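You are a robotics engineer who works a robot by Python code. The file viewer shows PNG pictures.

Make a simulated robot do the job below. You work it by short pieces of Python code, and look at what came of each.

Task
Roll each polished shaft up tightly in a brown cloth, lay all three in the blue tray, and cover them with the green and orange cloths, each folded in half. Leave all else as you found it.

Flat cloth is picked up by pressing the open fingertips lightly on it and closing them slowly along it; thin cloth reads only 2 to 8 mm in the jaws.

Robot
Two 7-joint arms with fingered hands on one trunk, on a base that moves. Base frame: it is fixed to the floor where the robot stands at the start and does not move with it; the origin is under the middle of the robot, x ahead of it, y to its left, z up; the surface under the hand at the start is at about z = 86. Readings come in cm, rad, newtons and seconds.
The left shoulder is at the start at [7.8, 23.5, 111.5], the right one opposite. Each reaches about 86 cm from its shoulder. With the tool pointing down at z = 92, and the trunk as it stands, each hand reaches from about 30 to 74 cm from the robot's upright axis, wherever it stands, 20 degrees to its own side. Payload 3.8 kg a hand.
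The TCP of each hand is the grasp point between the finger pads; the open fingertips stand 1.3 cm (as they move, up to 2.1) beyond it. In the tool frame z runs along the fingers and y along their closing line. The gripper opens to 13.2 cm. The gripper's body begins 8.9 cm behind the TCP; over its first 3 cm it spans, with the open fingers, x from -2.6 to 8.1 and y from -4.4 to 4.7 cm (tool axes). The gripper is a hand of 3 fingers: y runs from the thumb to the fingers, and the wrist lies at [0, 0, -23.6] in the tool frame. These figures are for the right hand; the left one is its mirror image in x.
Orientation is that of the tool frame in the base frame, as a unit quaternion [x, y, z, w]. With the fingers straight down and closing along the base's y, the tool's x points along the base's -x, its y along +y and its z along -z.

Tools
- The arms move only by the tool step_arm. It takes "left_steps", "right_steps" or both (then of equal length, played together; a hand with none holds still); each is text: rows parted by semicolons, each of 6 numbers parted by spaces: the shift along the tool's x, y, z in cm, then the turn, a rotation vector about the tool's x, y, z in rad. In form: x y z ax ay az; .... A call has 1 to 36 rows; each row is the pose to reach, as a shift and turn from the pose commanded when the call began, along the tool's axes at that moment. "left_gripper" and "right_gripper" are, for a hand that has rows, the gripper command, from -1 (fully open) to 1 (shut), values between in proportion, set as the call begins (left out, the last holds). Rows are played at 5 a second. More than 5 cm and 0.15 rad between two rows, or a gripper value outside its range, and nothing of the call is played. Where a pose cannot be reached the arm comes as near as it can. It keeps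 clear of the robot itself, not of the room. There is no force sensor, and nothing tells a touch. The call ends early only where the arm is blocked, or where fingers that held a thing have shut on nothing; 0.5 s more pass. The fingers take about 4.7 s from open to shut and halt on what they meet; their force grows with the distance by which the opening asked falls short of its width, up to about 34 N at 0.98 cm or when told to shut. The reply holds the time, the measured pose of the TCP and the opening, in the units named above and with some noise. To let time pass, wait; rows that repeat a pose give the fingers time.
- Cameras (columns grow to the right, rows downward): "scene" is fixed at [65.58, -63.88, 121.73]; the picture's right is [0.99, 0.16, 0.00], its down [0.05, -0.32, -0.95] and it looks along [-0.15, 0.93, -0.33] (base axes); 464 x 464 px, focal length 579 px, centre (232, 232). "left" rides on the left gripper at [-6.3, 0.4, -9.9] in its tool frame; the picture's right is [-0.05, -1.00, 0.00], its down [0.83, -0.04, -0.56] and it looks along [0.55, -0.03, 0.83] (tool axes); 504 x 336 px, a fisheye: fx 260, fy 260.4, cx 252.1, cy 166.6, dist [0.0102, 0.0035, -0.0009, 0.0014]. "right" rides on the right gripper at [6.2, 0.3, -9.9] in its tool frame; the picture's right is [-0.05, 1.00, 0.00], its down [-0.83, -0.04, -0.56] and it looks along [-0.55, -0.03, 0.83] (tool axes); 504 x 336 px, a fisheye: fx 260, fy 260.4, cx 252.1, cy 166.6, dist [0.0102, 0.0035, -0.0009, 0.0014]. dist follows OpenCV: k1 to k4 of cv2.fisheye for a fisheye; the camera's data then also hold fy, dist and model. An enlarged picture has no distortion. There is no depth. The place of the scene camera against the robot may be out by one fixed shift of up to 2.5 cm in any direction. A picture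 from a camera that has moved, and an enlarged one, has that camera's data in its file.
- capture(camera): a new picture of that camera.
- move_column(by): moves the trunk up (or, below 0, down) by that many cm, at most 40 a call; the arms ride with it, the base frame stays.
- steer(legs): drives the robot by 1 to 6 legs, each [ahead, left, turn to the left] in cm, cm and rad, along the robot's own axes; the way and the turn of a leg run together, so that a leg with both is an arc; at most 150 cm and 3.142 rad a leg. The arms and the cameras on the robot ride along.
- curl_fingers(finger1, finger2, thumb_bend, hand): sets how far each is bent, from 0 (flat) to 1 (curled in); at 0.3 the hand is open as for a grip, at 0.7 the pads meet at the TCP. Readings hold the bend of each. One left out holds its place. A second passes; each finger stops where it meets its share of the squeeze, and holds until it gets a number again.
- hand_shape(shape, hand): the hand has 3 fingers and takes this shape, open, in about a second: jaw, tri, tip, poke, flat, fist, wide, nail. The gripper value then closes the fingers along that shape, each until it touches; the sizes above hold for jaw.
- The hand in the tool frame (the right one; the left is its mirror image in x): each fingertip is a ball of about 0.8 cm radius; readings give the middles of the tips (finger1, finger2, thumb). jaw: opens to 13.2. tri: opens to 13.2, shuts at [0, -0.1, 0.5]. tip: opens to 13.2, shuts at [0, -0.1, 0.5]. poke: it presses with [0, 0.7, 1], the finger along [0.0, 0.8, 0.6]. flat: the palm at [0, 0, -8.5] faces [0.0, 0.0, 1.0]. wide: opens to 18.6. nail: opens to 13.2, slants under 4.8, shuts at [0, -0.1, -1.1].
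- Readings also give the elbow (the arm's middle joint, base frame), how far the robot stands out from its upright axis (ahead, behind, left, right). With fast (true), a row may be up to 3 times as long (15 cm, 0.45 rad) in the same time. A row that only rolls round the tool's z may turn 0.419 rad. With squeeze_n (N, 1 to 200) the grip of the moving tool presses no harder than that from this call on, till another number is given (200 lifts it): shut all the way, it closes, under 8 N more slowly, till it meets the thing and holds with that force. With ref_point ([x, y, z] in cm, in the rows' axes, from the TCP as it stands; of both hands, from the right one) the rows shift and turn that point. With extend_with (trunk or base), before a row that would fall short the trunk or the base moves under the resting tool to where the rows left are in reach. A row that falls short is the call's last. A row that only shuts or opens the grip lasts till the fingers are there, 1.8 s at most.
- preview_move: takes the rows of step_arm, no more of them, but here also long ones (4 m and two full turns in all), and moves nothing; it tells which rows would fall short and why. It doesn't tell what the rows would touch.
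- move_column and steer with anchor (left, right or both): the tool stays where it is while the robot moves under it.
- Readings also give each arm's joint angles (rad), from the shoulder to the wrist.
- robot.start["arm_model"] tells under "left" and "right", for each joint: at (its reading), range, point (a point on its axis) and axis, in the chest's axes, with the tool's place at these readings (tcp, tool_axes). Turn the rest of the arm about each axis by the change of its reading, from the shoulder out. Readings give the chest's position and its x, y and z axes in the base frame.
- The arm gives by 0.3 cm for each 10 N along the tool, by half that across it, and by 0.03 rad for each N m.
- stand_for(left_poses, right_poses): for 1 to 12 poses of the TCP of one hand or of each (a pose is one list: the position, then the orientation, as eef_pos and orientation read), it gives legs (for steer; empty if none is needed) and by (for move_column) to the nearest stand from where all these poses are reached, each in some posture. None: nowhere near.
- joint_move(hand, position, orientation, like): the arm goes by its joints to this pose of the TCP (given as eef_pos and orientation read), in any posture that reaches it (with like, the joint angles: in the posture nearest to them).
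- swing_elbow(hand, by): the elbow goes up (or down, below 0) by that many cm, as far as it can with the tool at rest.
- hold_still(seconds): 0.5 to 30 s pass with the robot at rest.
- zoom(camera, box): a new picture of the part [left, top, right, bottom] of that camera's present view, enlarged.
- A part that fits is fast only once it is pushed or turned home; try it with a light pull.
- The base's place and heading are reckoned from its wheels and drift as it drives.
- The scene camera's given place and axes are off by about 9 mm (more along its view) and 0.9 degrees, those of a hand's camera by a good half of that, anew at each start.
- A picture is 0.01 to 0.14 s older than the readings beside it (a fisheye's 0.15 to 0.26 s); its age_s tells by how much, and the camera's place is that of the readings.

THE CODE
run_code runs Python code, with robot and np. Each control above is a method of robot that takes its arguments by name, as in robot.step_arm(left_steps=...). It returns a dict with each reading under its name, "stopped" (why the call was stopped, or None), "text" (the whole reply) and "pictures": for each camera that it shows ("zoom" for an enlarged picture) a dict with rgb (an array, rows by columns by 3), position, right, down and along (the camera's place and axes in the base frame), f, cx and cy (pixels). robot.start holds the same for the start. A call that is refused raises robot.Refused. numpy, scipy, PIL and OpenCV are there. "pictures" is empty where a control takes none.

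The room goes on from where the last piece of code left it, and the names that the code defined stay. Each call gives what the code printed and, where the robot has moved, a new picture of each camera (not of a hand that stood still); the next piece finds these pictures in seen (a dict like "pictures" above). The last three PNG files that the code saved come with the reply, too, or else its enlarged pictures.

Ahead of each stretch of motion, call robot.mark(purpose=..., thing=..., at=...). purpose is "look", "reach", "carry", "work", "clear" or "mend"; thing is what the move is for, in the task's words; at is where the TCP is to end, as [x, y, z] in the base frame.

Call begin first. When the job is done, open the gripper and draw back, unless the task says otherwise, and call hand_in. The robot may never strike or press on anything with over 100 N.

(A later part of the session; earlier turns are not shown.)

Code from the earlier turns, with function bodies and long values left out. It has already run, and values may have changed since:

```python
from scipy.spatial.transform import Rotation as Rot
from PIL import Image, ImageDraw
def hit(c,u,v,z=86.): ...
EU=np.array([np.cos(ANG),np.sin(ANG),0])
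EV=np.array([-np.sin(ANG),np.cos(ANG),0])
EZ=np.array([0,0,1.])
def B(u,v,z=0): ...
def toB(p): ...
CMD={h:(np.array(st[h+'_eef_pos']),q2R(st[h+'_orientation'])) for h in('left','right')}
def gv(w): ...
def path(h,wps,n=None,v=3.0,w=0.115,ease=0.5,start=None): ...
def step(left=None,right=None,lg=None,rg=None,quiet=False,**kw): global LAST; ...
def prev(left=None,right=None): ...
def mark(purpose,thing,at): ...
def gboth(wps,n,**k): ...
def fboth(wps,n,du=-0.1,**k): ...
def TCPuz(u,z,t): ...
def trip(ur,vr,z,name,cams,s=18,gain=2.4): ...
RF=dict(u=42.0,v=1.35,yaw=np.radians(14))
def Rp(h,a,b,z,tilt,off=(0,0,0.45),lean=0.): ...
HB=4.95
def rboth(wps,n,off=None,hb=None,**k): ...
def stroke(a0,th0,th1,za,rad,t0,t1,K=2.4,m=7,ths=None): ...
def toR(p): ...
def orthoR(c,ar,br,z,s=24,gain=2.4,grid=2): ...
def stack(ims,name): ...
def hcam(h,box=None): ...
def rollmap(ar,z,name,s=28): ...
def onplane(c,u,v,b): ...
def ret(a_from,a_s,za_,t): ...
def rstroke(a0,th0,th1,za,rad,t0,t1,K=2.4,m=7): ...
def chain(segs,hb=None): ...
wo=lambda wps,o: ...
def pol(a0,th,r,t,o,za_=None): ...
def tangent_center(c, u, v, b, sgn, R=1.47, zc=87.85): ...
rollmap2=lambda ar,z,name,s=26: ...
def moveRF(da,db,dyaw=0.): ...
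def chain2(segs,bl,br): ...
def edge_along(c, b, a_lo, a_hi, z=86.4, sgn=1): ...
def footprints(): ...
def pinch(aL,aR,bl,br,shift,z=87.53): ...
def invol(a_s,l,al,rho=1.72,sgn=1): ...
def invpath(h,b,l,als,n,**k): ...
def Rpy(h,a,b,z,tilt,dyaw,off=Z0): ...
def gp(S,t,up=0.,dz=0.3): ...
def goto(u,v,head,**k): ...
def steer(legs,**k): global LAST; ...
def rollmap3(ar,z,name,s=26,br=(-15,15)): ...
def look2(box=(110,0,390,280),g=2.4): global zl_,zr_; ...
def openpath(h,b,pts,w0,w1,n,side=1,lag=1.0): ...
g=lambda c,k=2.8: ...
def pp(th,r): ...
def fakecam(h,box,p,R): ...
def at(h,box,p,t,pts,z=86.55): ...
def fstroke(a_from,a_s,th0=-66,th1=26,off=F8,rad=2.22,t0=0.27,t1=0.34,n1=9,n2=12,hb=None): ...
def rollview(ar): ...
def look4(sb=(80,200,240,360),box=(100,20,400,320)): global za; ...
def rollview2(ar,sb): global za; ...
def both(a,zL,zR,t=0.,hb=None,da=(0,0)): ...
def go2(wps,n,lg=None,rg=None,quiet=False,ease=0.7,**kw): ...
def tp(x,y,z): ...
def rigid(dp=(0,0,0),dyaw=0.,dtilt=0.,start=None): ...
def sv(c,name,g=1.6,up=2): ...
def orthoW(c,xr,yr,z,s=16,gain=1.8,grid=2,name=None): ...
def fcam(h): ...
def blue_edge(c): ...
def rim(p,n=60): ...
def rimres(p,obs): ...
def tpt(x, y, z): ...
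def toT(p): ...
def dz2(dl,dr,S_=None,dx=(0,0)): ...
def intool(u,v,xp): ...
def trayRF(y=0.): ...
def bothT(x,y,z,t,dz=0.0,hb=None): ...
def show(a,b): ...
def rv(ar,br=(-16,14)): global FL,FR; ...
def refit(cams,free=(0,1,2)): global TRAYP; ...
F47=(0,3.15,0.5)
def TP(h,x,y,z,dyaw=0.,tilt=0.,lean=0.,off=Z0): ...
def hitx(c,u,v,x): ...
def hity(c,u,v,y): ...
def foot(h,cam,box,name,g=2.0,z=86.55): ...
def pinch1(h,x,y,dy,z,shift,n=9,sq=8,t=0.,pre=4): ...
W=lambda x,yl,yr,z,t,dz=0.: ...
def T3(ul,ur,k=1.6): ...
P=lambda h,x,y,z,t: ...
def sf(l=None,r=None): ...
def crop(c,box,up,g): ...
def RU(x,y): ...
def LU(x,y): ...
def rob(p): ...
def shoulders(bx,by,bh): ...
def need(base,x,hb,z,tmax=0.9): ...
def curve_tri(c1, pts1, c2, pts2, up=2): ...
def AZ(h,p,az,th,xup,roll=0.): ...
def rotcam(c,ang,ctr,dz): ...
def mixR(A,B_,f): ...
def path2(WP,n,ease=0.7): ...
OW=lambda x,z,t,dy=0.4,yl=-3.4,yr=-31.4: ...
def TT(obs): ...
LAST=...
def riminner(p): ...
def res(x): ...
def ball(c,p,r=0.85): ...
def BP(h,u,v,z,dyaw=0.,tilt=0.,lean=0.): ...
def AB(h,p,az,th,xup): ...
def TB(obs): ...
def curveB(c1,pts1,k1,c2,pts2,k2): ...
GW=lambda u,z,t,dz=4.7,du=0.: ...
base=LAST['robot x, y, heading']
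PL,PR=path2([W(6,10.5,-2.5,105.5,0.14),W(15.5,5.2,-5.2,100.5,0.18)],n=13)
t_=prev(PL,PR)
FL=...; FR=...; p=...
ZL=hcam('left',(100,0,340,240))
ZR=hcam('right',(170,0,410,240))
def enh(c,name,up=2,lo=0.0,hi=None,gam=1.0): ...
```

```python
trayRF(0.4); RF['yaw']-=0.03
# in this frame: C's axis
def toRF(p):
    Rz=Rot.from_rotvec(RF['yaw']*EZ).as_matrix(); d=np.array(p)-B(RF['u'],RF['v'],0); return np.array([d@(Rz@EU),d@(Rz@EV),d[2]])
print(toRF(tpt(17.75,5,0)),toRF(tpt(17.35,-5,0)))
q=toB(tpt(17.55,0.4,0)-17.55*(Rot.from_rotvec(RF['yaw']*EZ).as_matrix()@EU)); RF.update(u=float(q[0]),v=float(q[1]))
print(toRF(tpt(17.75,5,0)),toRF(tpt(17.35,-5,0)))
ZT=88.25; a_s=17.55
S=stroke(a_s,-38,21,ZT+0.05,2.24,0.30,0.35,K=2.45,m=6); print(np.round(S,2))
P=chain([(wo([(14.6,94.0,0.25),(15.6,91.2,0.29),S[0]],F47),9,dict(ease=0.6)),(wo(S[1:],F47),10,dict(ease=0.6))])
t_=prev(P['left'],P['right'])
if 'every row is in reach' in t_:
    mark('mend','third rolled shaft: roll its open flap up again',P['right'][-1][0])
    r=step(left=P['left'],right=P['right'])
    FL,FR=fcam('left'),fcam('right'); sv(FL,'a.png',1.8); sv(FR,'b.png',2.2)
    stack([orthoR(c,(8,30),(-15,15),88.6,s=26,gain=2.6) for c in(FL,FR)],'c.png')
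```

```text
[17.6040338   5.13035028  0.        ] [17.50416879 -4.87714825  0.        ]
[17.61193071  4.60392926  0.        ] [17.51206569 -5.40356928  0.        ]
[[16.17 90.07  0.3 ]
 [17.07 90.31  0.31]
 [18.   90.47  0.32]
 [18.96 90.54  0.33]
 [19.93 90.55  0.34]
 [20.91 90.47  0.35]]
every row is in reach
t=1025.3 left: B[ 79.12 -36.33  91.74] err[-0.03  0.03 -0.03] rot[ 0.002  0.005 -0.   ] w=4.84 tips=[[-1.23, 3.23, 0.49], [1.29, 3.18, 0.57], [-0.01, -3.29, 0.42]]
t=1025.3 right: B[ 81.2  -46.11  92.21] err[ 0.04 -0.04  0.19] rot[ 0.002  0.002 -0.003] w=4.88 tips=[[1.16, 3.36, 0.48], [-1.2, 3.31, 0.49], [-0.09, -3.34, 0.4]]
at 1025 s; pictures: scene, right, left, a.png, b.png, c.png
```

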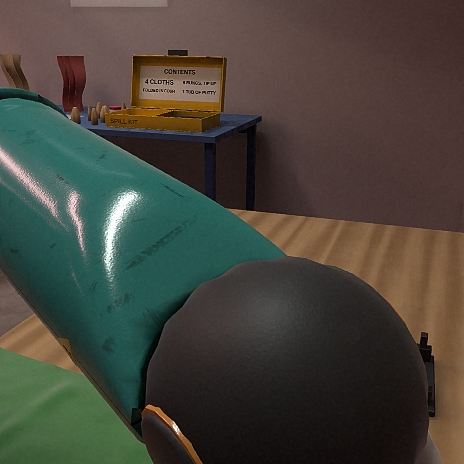

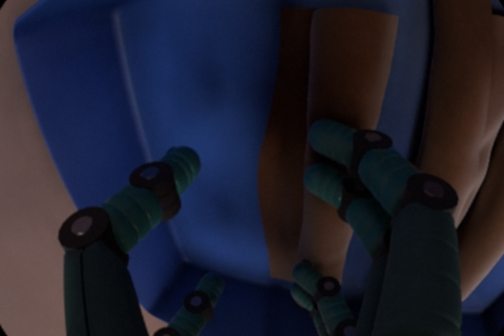

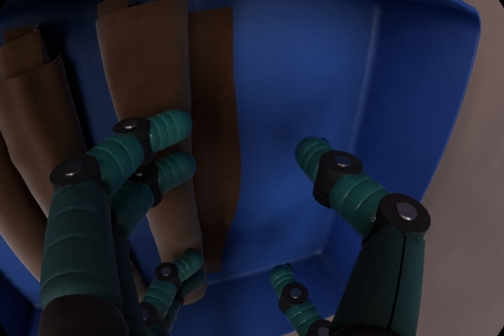

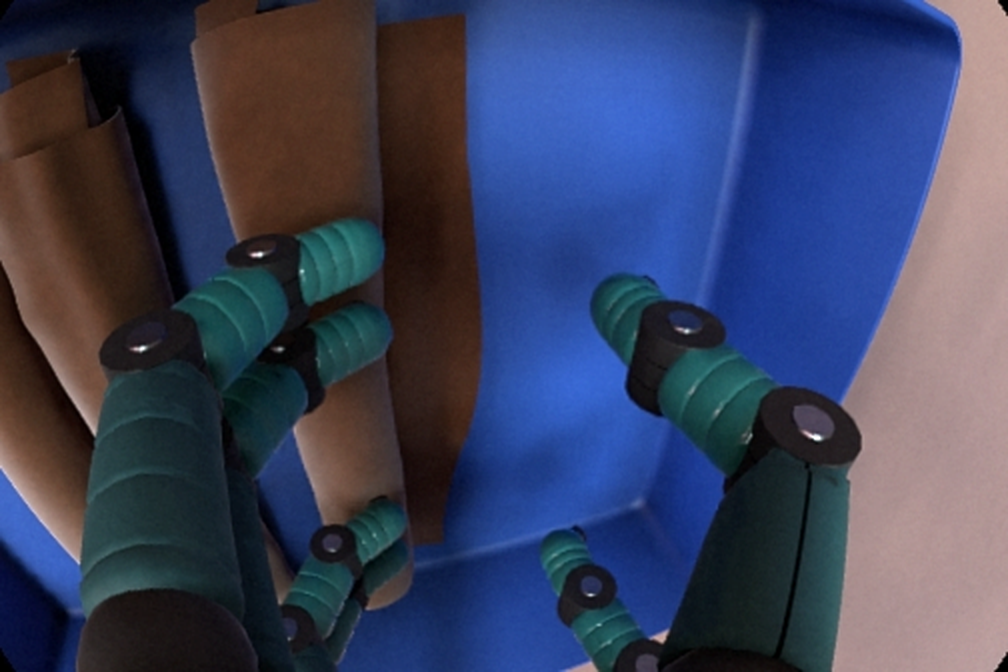

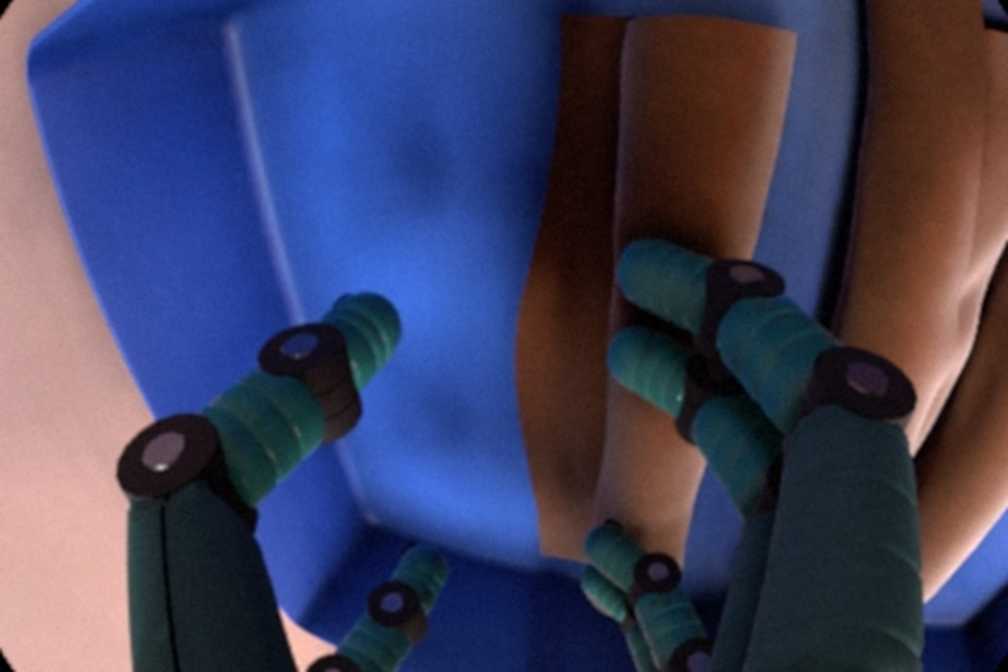

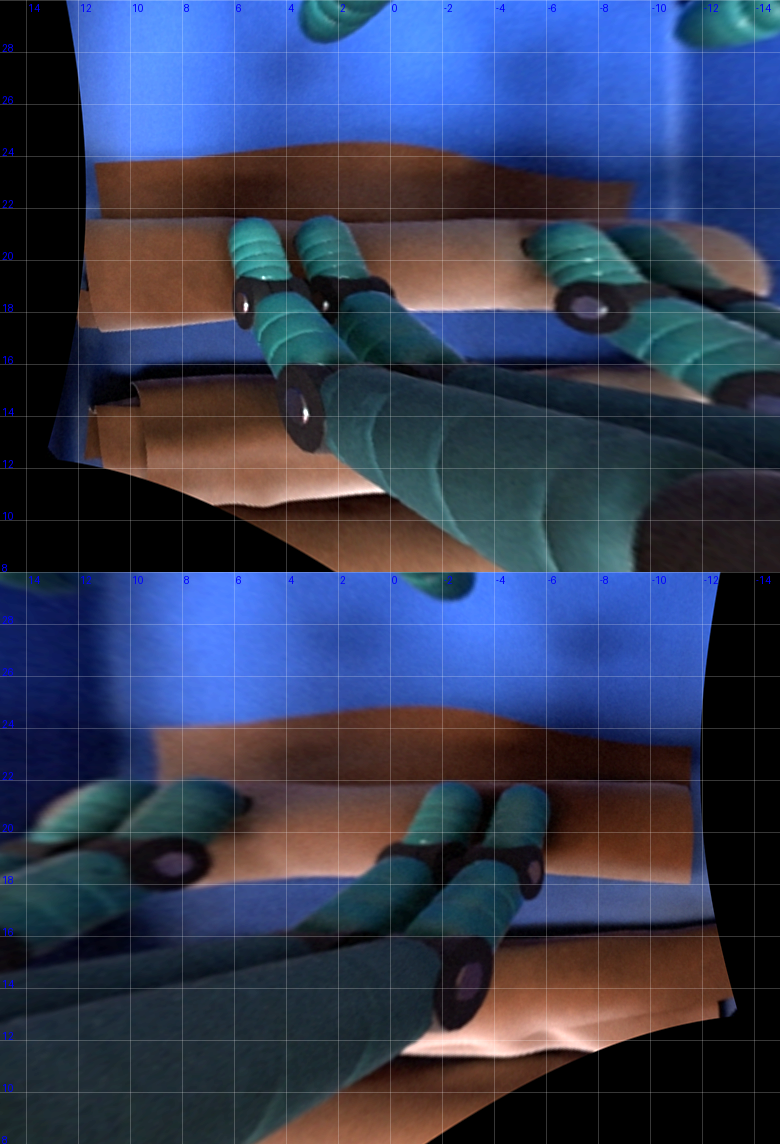

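```python
def chain2(segs,dzl=-0.18,hb=None):
    hb=HB if hb is None else hb; P={}
    for h,sg,dz in(('left',1,dzl),('right',-1,0)):
        P[h]=[]
        for wps,n,k in segs:
            P[h]+=path(h,[Rp(h,a,sg*hb,z+dz,t,o) for a,z,t,o in wps],n=n,start=P[h][-1] if P[h] else None,**k)
    return P
ZT=88.22; a_s=19.95
S=stroke(a_s,-58,24,ZT+0.05,2.24,0.33,0.45,K=2.45,m=7); print(np.round(S,2))
P=chain2([(wo([(20.8,ZT+3.5,0.35),(a_s-0.9,ZT+3.5,0.34),(a_s-2.5,ZT+2.1,0.33),S[0]],F47),8,dict(ease=0.5)),(wo(S[1:],F47),12,dict(ease=0.6))])
t_=prev(P['left'],P['right'])
if 'every row is in reach' in t_:
    mark('mend','third rolled shaft: roll its open flap up again',P['right'][-1][0])
    r=step(left=P['left'],right=P['right'])
    FL,FR=fcam('left'),fcam('right'); sv(FL,'a.png',1.8); sv(FR,'b.png',2.2)
    stack([orthoR(c,(8,30),(-15,15),88.6,s=26,gain=2.6) for c in(FL,FR)],'c.png')
```

```text
[[18.05 89.46  0.33]
 [18.97 89.87  0.35]
 [19.98 90.2   0.37]
 [21.05 90.41  0.39]
 [22.16 90.51  0.41]
 [23.28 90.52  0.43]
 [24.41 90.41  0.45]]
every row is in reach
t=1029.7 left: B[ 82.34 -35.65  91.93] err[-0.08  0.06  0.13] rot[-0.001  0.005 -0.   ] w=4.88 tips=[[-1.23, 3.23, 0.49], [1.29, 3.18, 0.57], [-0.01, -3.29, 0.42]]
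t=1029.7 right: B[ 84.4  -45.48  92.47] err[-0.03 -0.06  0.24] rot[-0.005  0.005  0.002] w=4.82 tips=[[1.11, 3.19, 0.54], [-1.2, 3.31, 0.49], [-0.09, -3.34, 0.4]]
at 1030 s; pictures: scene, right, left, a.png, b.png, c.png
```

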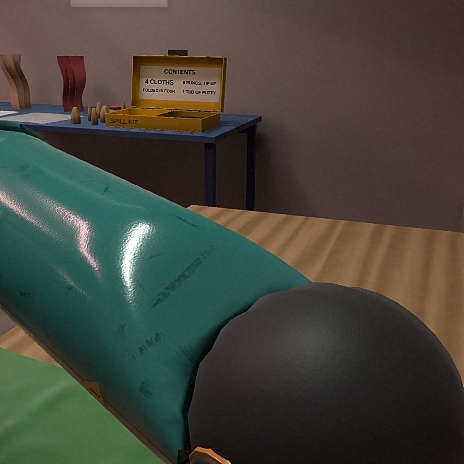

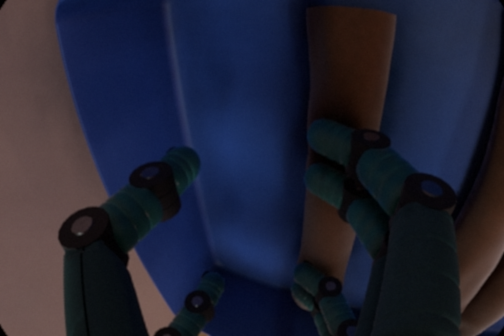

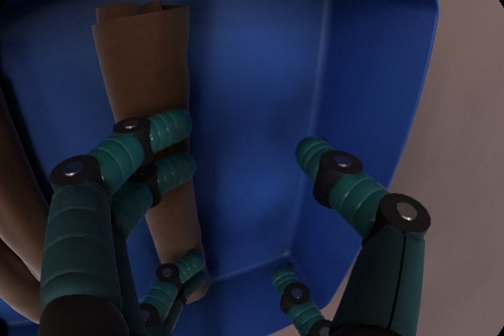

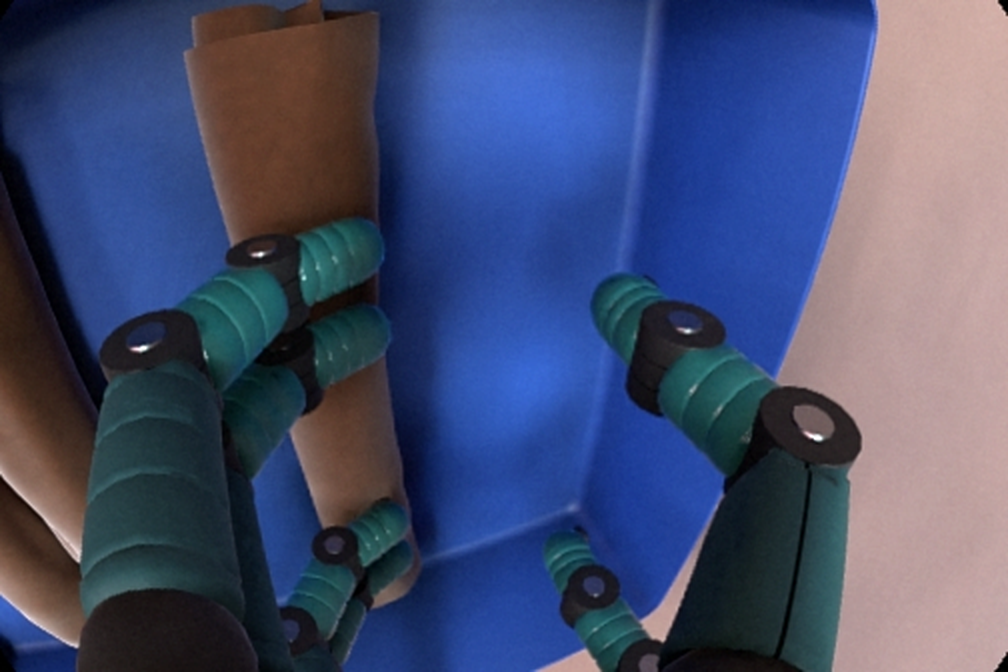

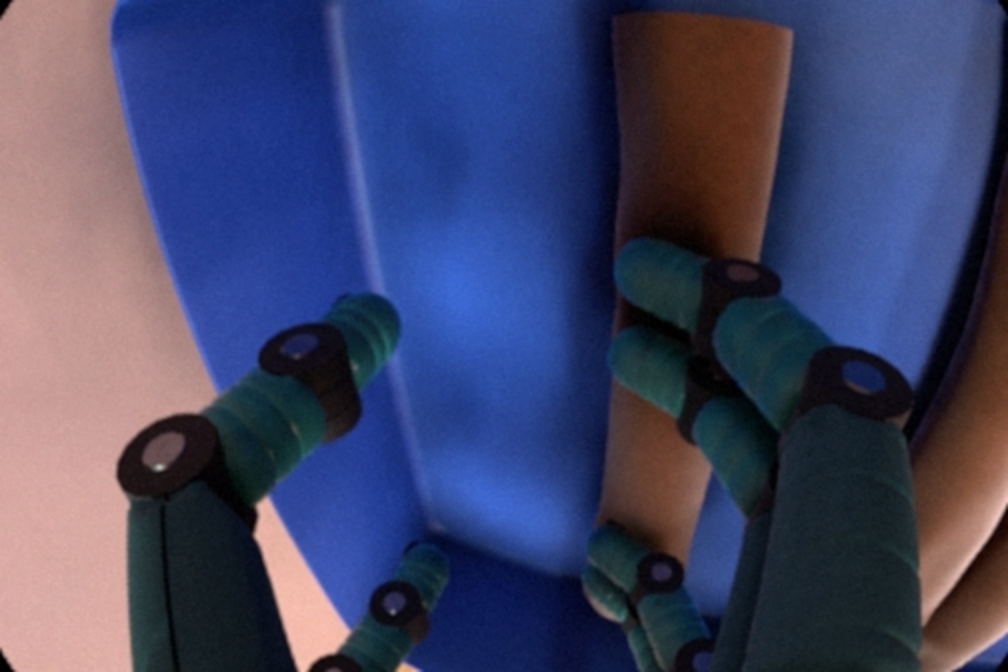

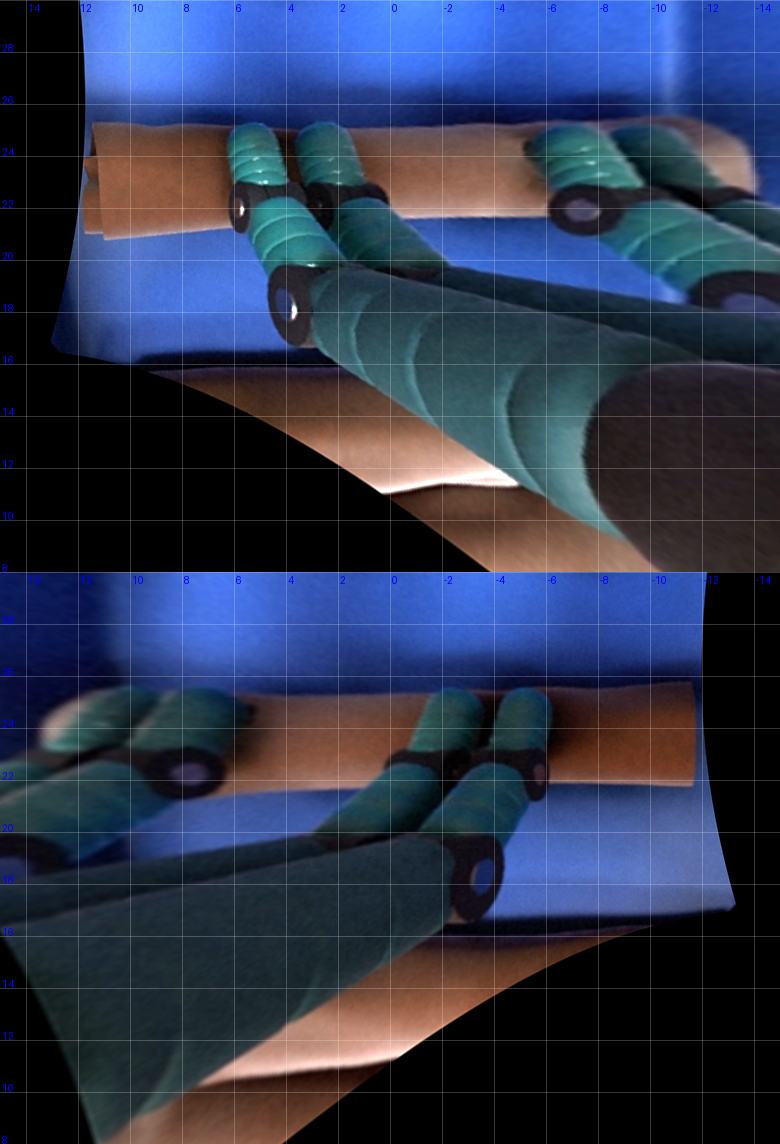

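```python
trayRF(-0.1)
P=chain2([(wo([(24.0,92.4,0.44),(18.5,93.8,0.34),(12.6,93.4,0.25),(11.2,92.2,0.24)],F47),12,dict(ease=0.7))])
t_=prev(P['left'],P['right'])
if 'every row is in reach' in t_:
    mark('reach','second rolled shaft, to roll its edge under as well',P['right'][-1][0])
    r=step(left=P['left'],right=P['right'])
    FL,FR=fcam('left'),fcam('right'); sv(FL,'a.png',2.2); sv(FR,'b.png',2.6)
    stack([orthoR(c,(3,28),(-15,15),88.6,s=24,gain=2.6) for c in(FL,FR)],'c.png')
```

```text
every row is in reach
t=1032.7 left: B[ 69.76 -38.8   93.  ] err[ 0.    0.02 -0.  ] rot[-0.003  0.003  0.002] w=4.88 tips=[[-1.23, 3.23, 0.49], [1.29, 3.18, 0.57], [-0.01, -3.29, 0.42]]
t=1032.7 right: B[ 72.08 -48.49  93.49] err[ 0.01 -0.02  0.06] rot[-0.004 -0.001 -0.001] w=4.86 tips=[[1.16, 3.31, 0.6], [-1.29, 3.2, 0.46], [-0.09, -3.34, 0.4]]
at 1033 s; pictures: scene, right, left, a.png, b.png, c.png
```

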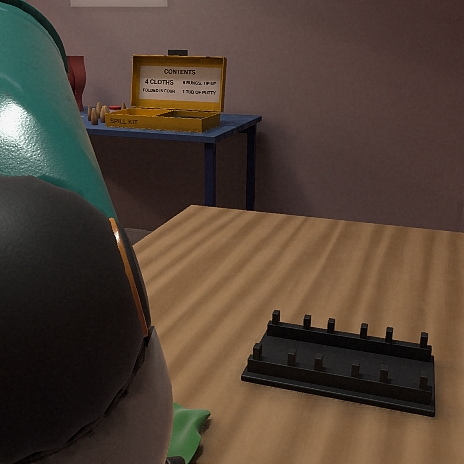

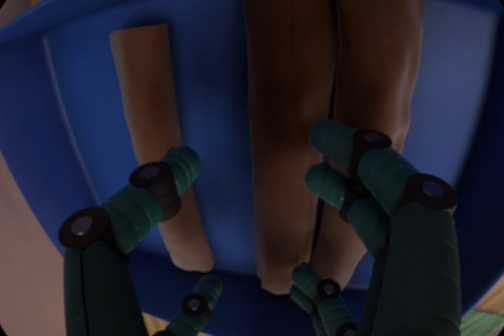

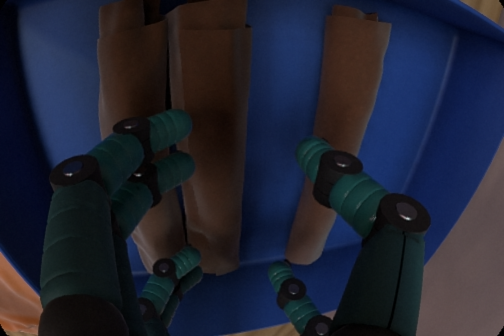

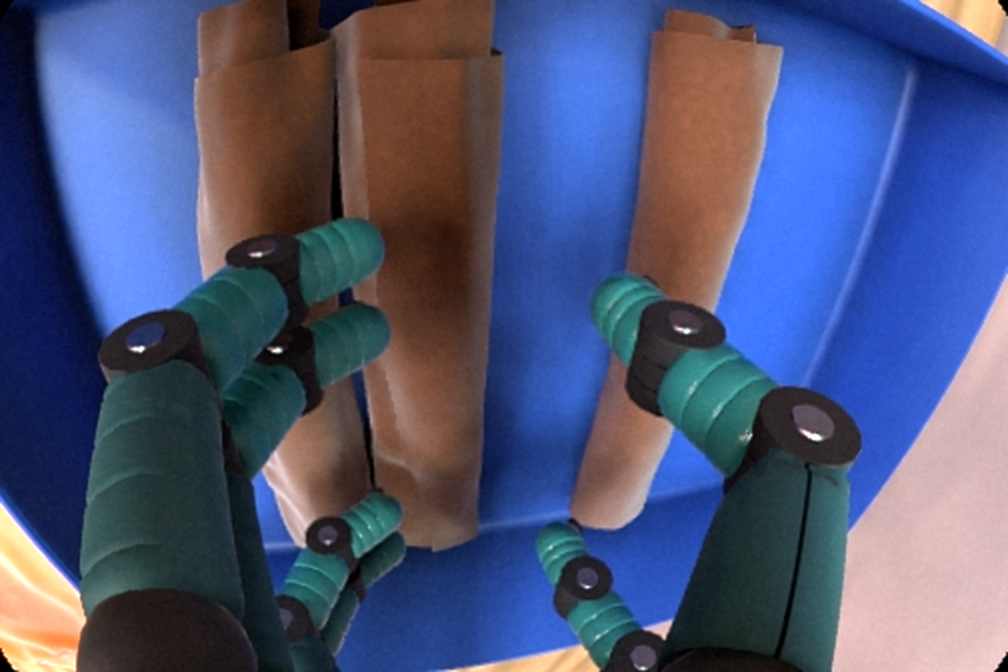

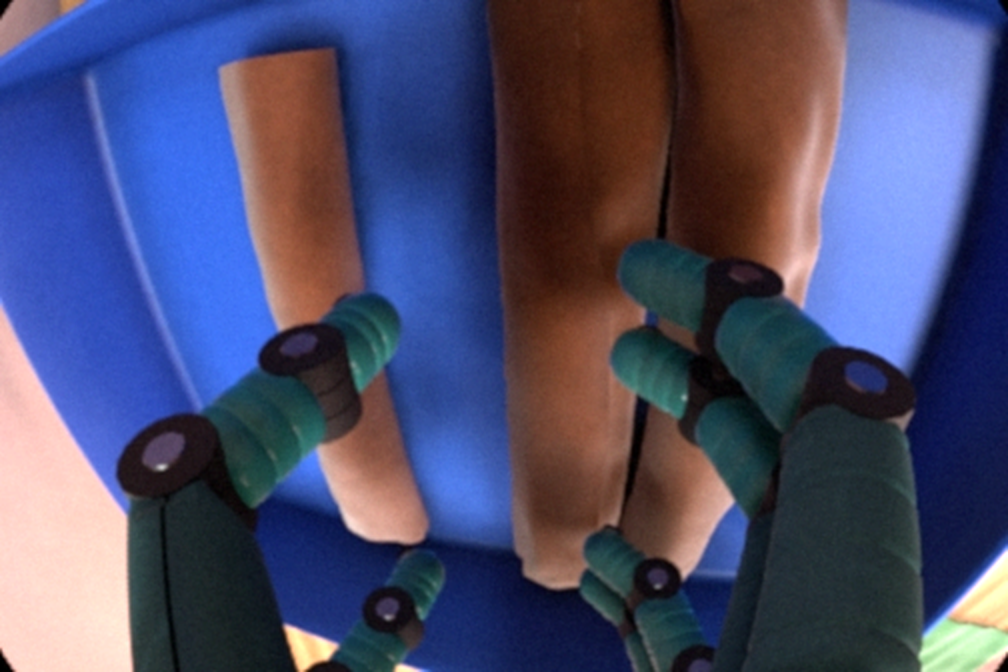

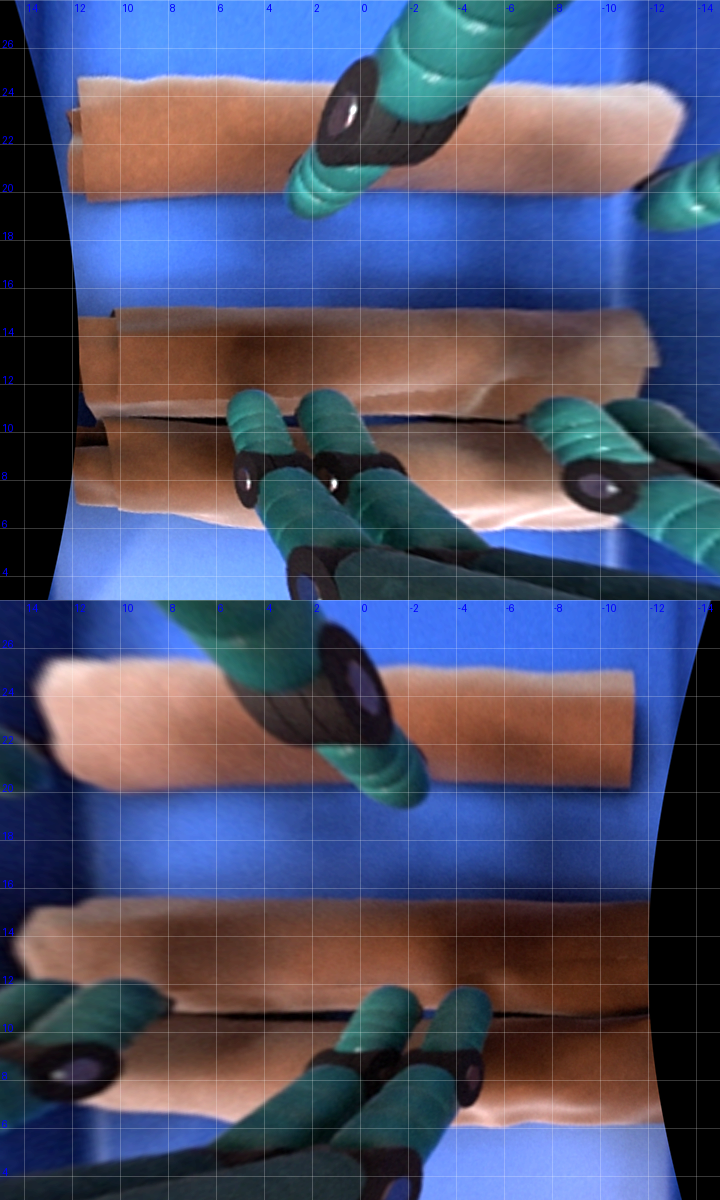

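```python
a_s=13.05
S=stroke(a_s,-45,23,ZT+0.05,2.24,0.25,0.32,K=2.45,m=6); print(np.round(S,2))
P=chain2([(wo([(11.1,90.7,0.245),S[0]],F47),4,dict(ease=0.4)),(wo(S[1:],F47),11,dict(ease=0.6))])
t_=prev(P['left'],P['right'])
if 'every row is in reach' in t_:
    mark('work','second rolled shaft: roll its edge under',P['right'][-1][0])
    r=step(left=P['left'],right=P['right'])
    FL,FR=fcam('left'),fcam('right'); sv(FL,'a.png',2.2); sv(FR,'b.png',2.6)
    stack([orthoR(c,(3,28),(-15,15),88.4,s=24,gain=2.6) for c in(FL,FR)],'c.png')
```

```text
[[11.47 89.85  0.25]
 [12.46 90.18  0.26]
 [13.53 90.4   0.28]
 [14.63 90.5   0.29]
 [15.75 90.52  0.31]
 [16.87 90.42  0.32]]
every row is in reach
t=1036.2 left: B[ 75.17 -37.53  91.6 ] err[-0.02  0.05  0.14] rot[-0.     0.006  0.002] w=4.72 tips=[[-1.17, 3.06, 0.51], [1.22, 3.13, 0.47], [-0.01, -3.29, 0.42]]
t=1036.2 right: B[ 77.46 -47.2   92.18] err[-0.03  0.03  0.29] rot[-0.002  0.006 -0.004] w=4.8 tips=[[1.16, 3.31, 0.6], [-1.19, 3.05, 0.41], [-0.09, -3.34, 0.4]]
at 1037 s; pictures: scene, right, left, a.png, b.png, c.png
```

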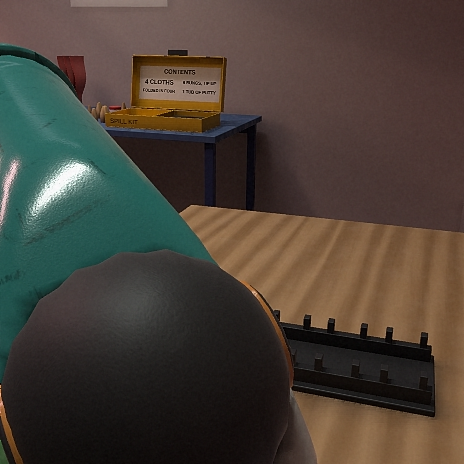

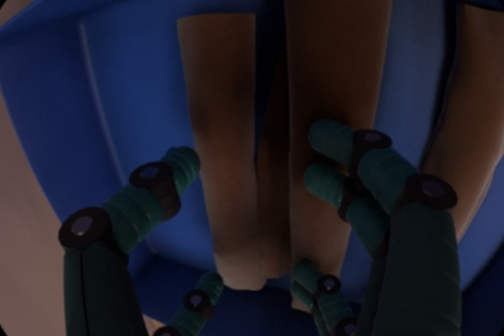

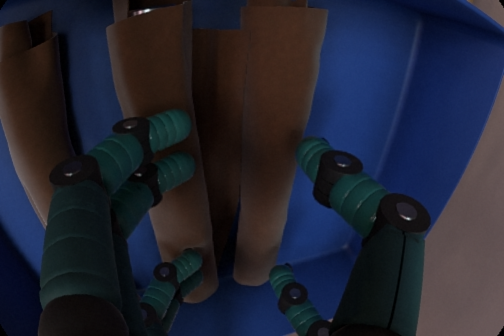

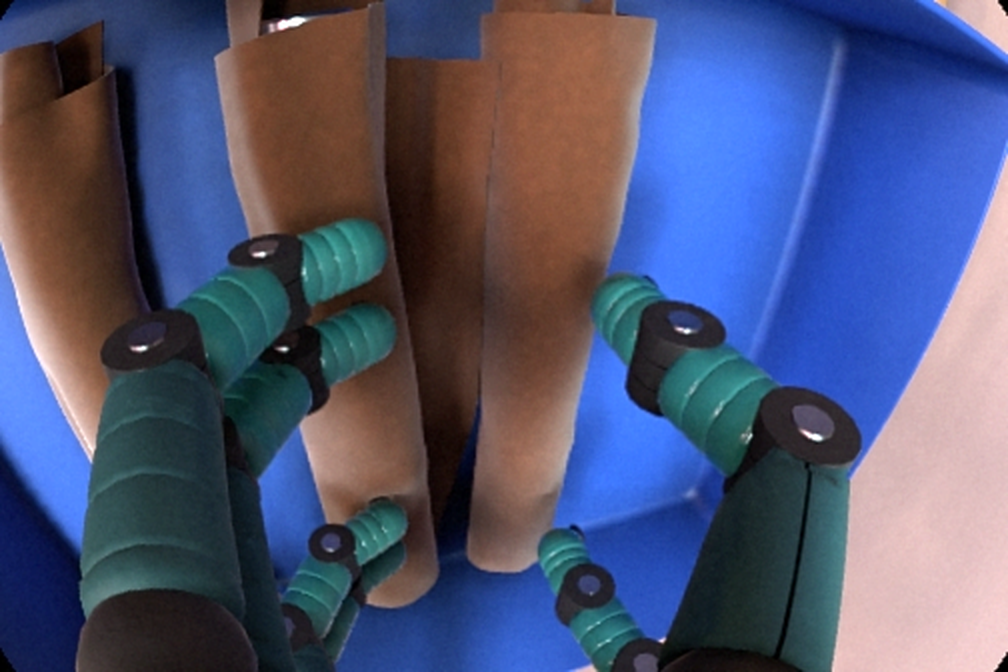

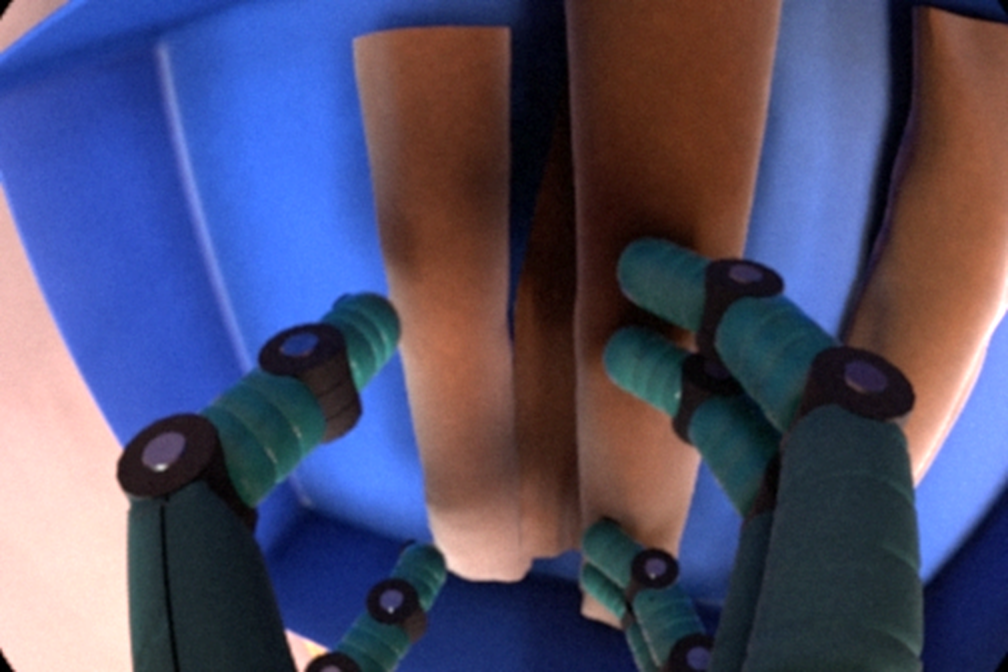

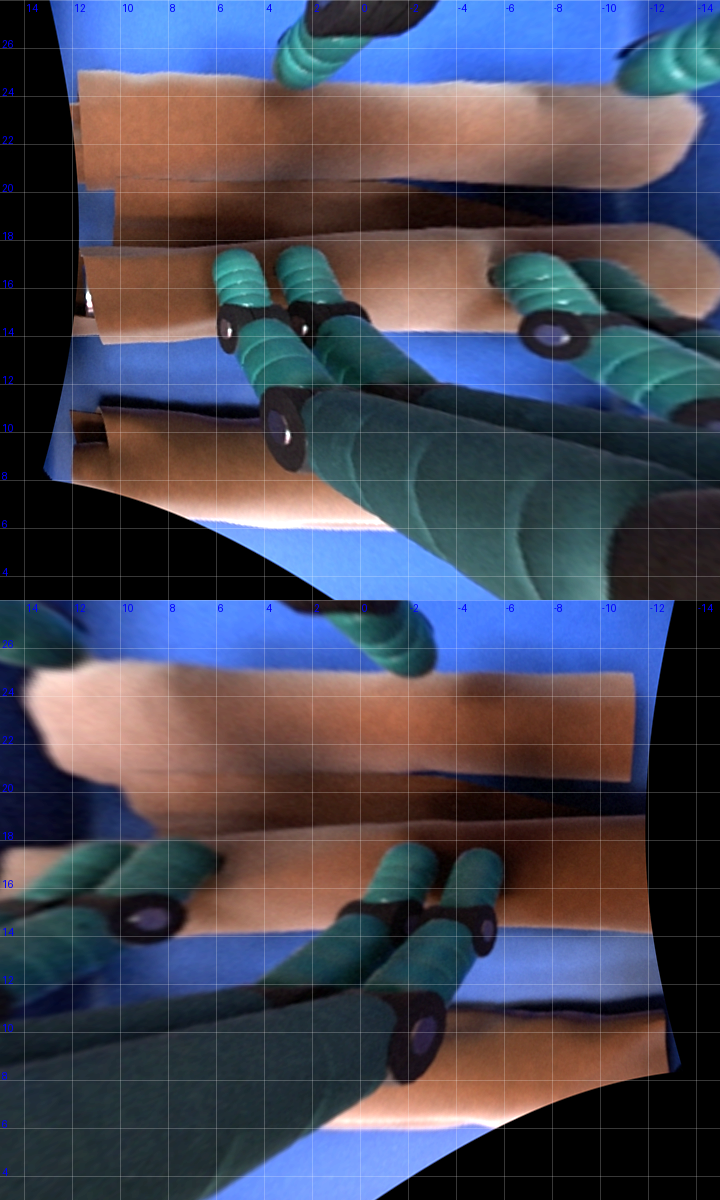

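```python
ZL=hcam('left',(85,0,215,130)); enh(ZL,'a.png',2.2)
ZL2=hcam('left',(105,0,185,80)); enh(ZL2,'b.png',2.2)
ZR=hcam('right',(250,220,366,336)); enh(ZR,'c.png',2.2)
print(toT(ZL['position']),toT(ZR['position']))
```

```text
[ 16.46464385  11.22336757 101.47723057] [ 16.29818108 -11.28003759 101.01269138]
at 1038 s; pictures: a.png, b.png, c.png
```

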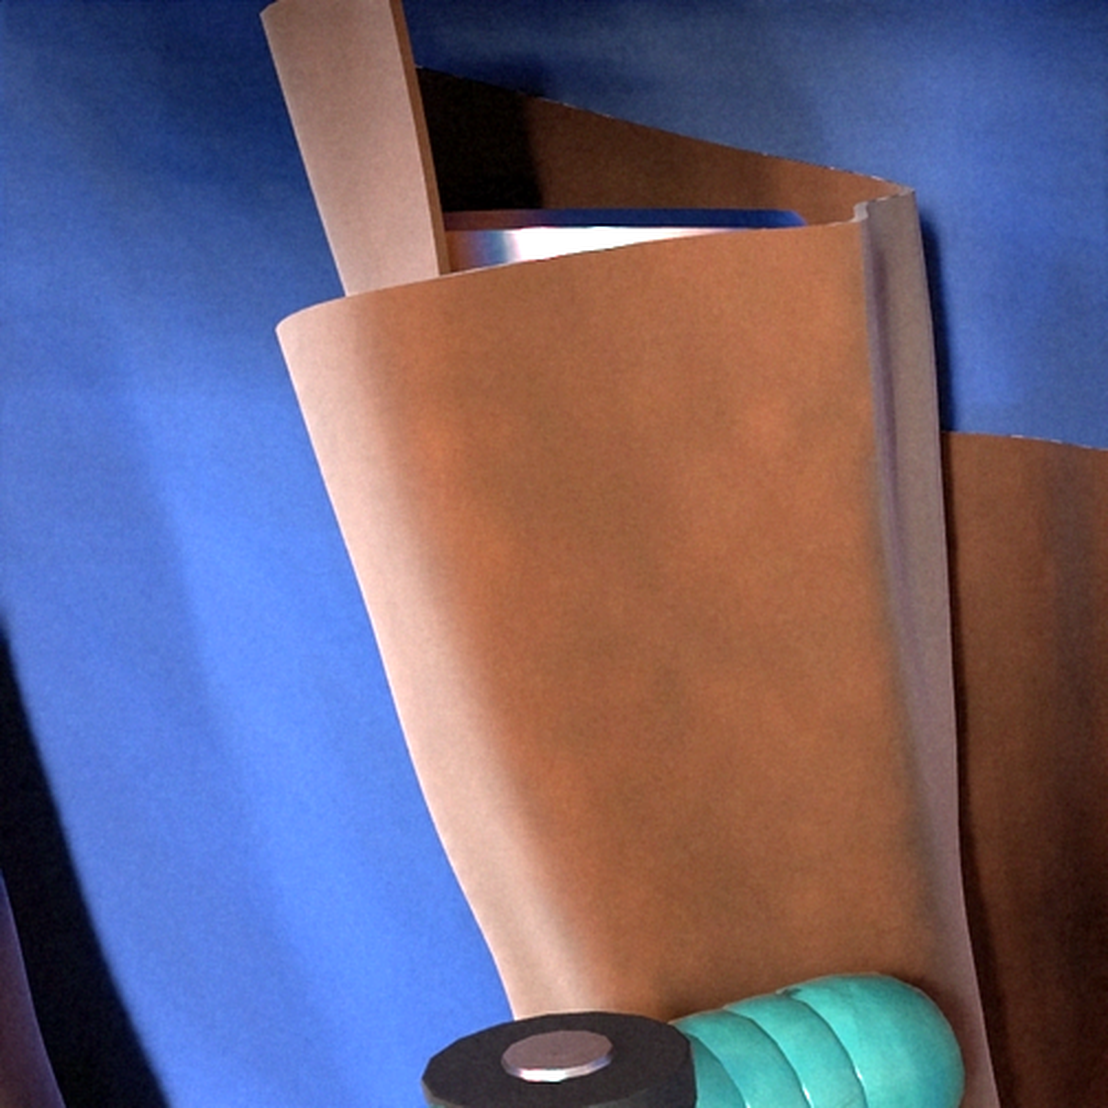

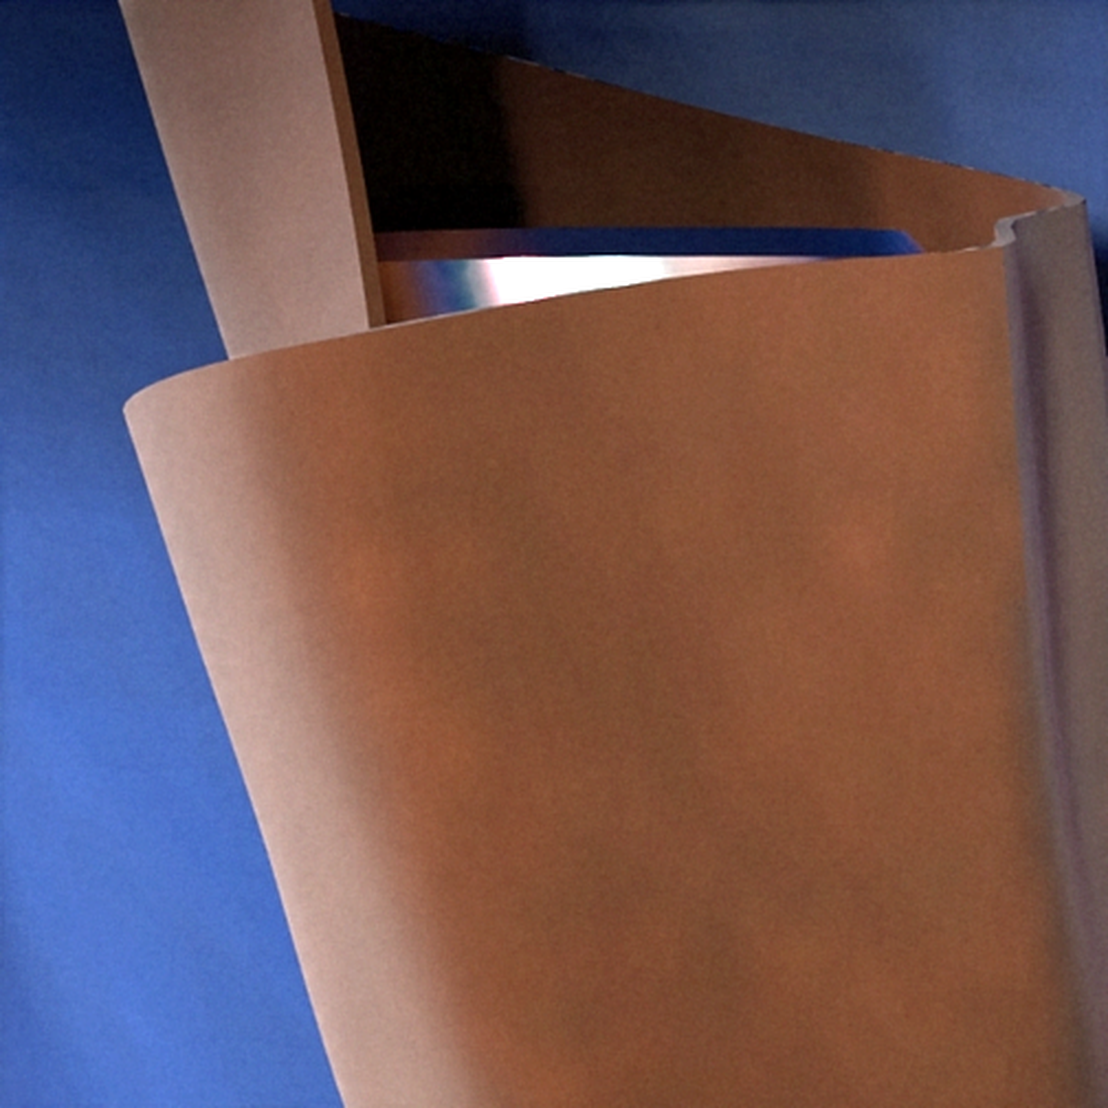

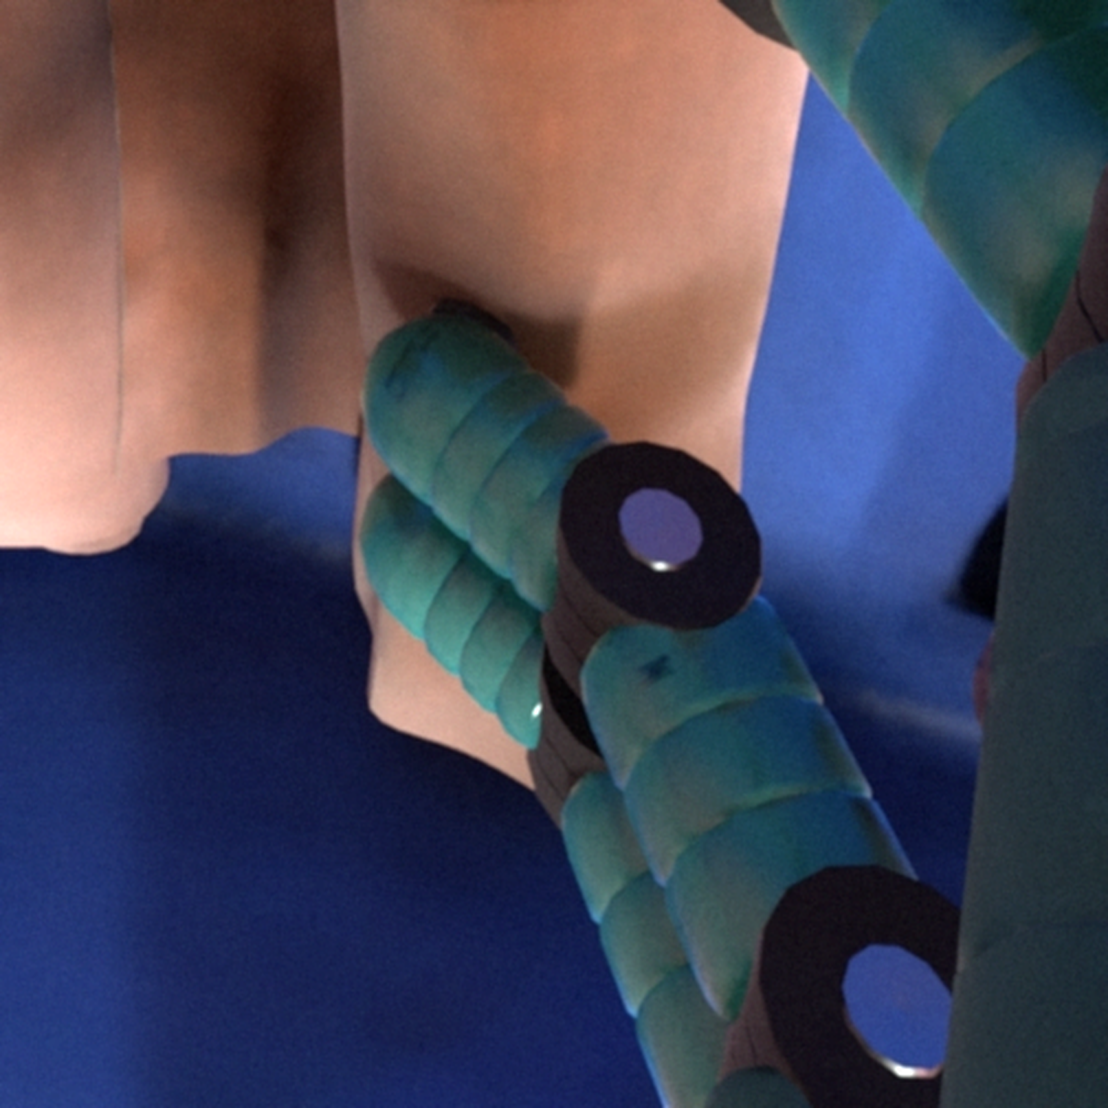

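```python
trayRF(2.6); RF['yaw']+=0.02
q=toB(tpt(15.95,2.6,0)-15.95*(Rot.from_rotvec(RF['yaw']*EZ).as_matrix()@EU)); RF.update(u=float(q[0]),v=float(q[1]))
ZT=88.25; a_s=15.9
S=stroke(a_s,-56,15,ZT+0.05,2.24,0.30,0.34,K=2.45,m=6); print(np.round(S,2))
p0={h:CMD[h] for h in CMD}
P={}
for h,sg,dz in(('left',1,-0.15),('right',-1,0)):
    wp=[Rp(h,16.8,sg*HB-2.3,ZT+3.5+dz,0.32,F47),Rp(h,a_s-0.9,sg*HB-0.9,ZT+3.6+dz,0.31,F47),Rp(h,a_s-2.5,sg*HB,ZT+2.1+dz,0.30,F47),Rp(h,S[0][0],sg*HB,S[0][1]+dz,S[0][2],F47)]
    P[h]=path(h,wp,n=8,ease=0.5)
    P[h]+=path(h,[Rp(h,a,sg*HB,z+dz,t,F47) for a,z,t in S[1:]],n=11,ease=0.6,start=P[h][-1])
t_=prev(P['left'],P['right'])
if 'every row is in reach' in t_:
    mark('work','second rolled shaft: roll its edge under, up against the third',P['right'][-1][0])
    r=step(left=P['left'],right=P['right'])
    FL,FR=fcam('left'),fcam('right'); sv(FL,'a.png',2.2); sv(FR,'b.png',2.6)
    trayRF(0)
    stack([orthoR(c,(3,28),(-15,15),88.4,s=24,gain=2.6) for c in(FL,FR)],'c.png')
```

```text
[[14.04 89.55  0.3 ]
 [15.01 89.97  0.31]
 [16.08 90.29  0.32]
 [17.2  90.48  0.32]
 [18.36 90.54  0.33]
 [19.53 90.52  0.34]]
every row is in reach
t=1042.6 left: B[ 76.96 -34.2   91.77] err[-0.06  0.06  0.12] rot[ 0.     0.005 -0.   ] w=4.79 tips=[[-1.17, 3.06, 0.51], [1.21, 3.26, 0.5], [-0.01, -3.29, 0.42]]
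t=1042.6 right: B[ 79.48 -43.86  92.35] err[-0.04  0.01  0.3 ] rot[ 0.001  0.002 -0.002] w=4.73 tips=[[1.15, 3.15, 0.54], [-1.19, 3.05, 0.41], [-0.09, -3.34, 0.4]]
at 1044 s; pictures: scene, right, left, a.png, b.png, c.png
```

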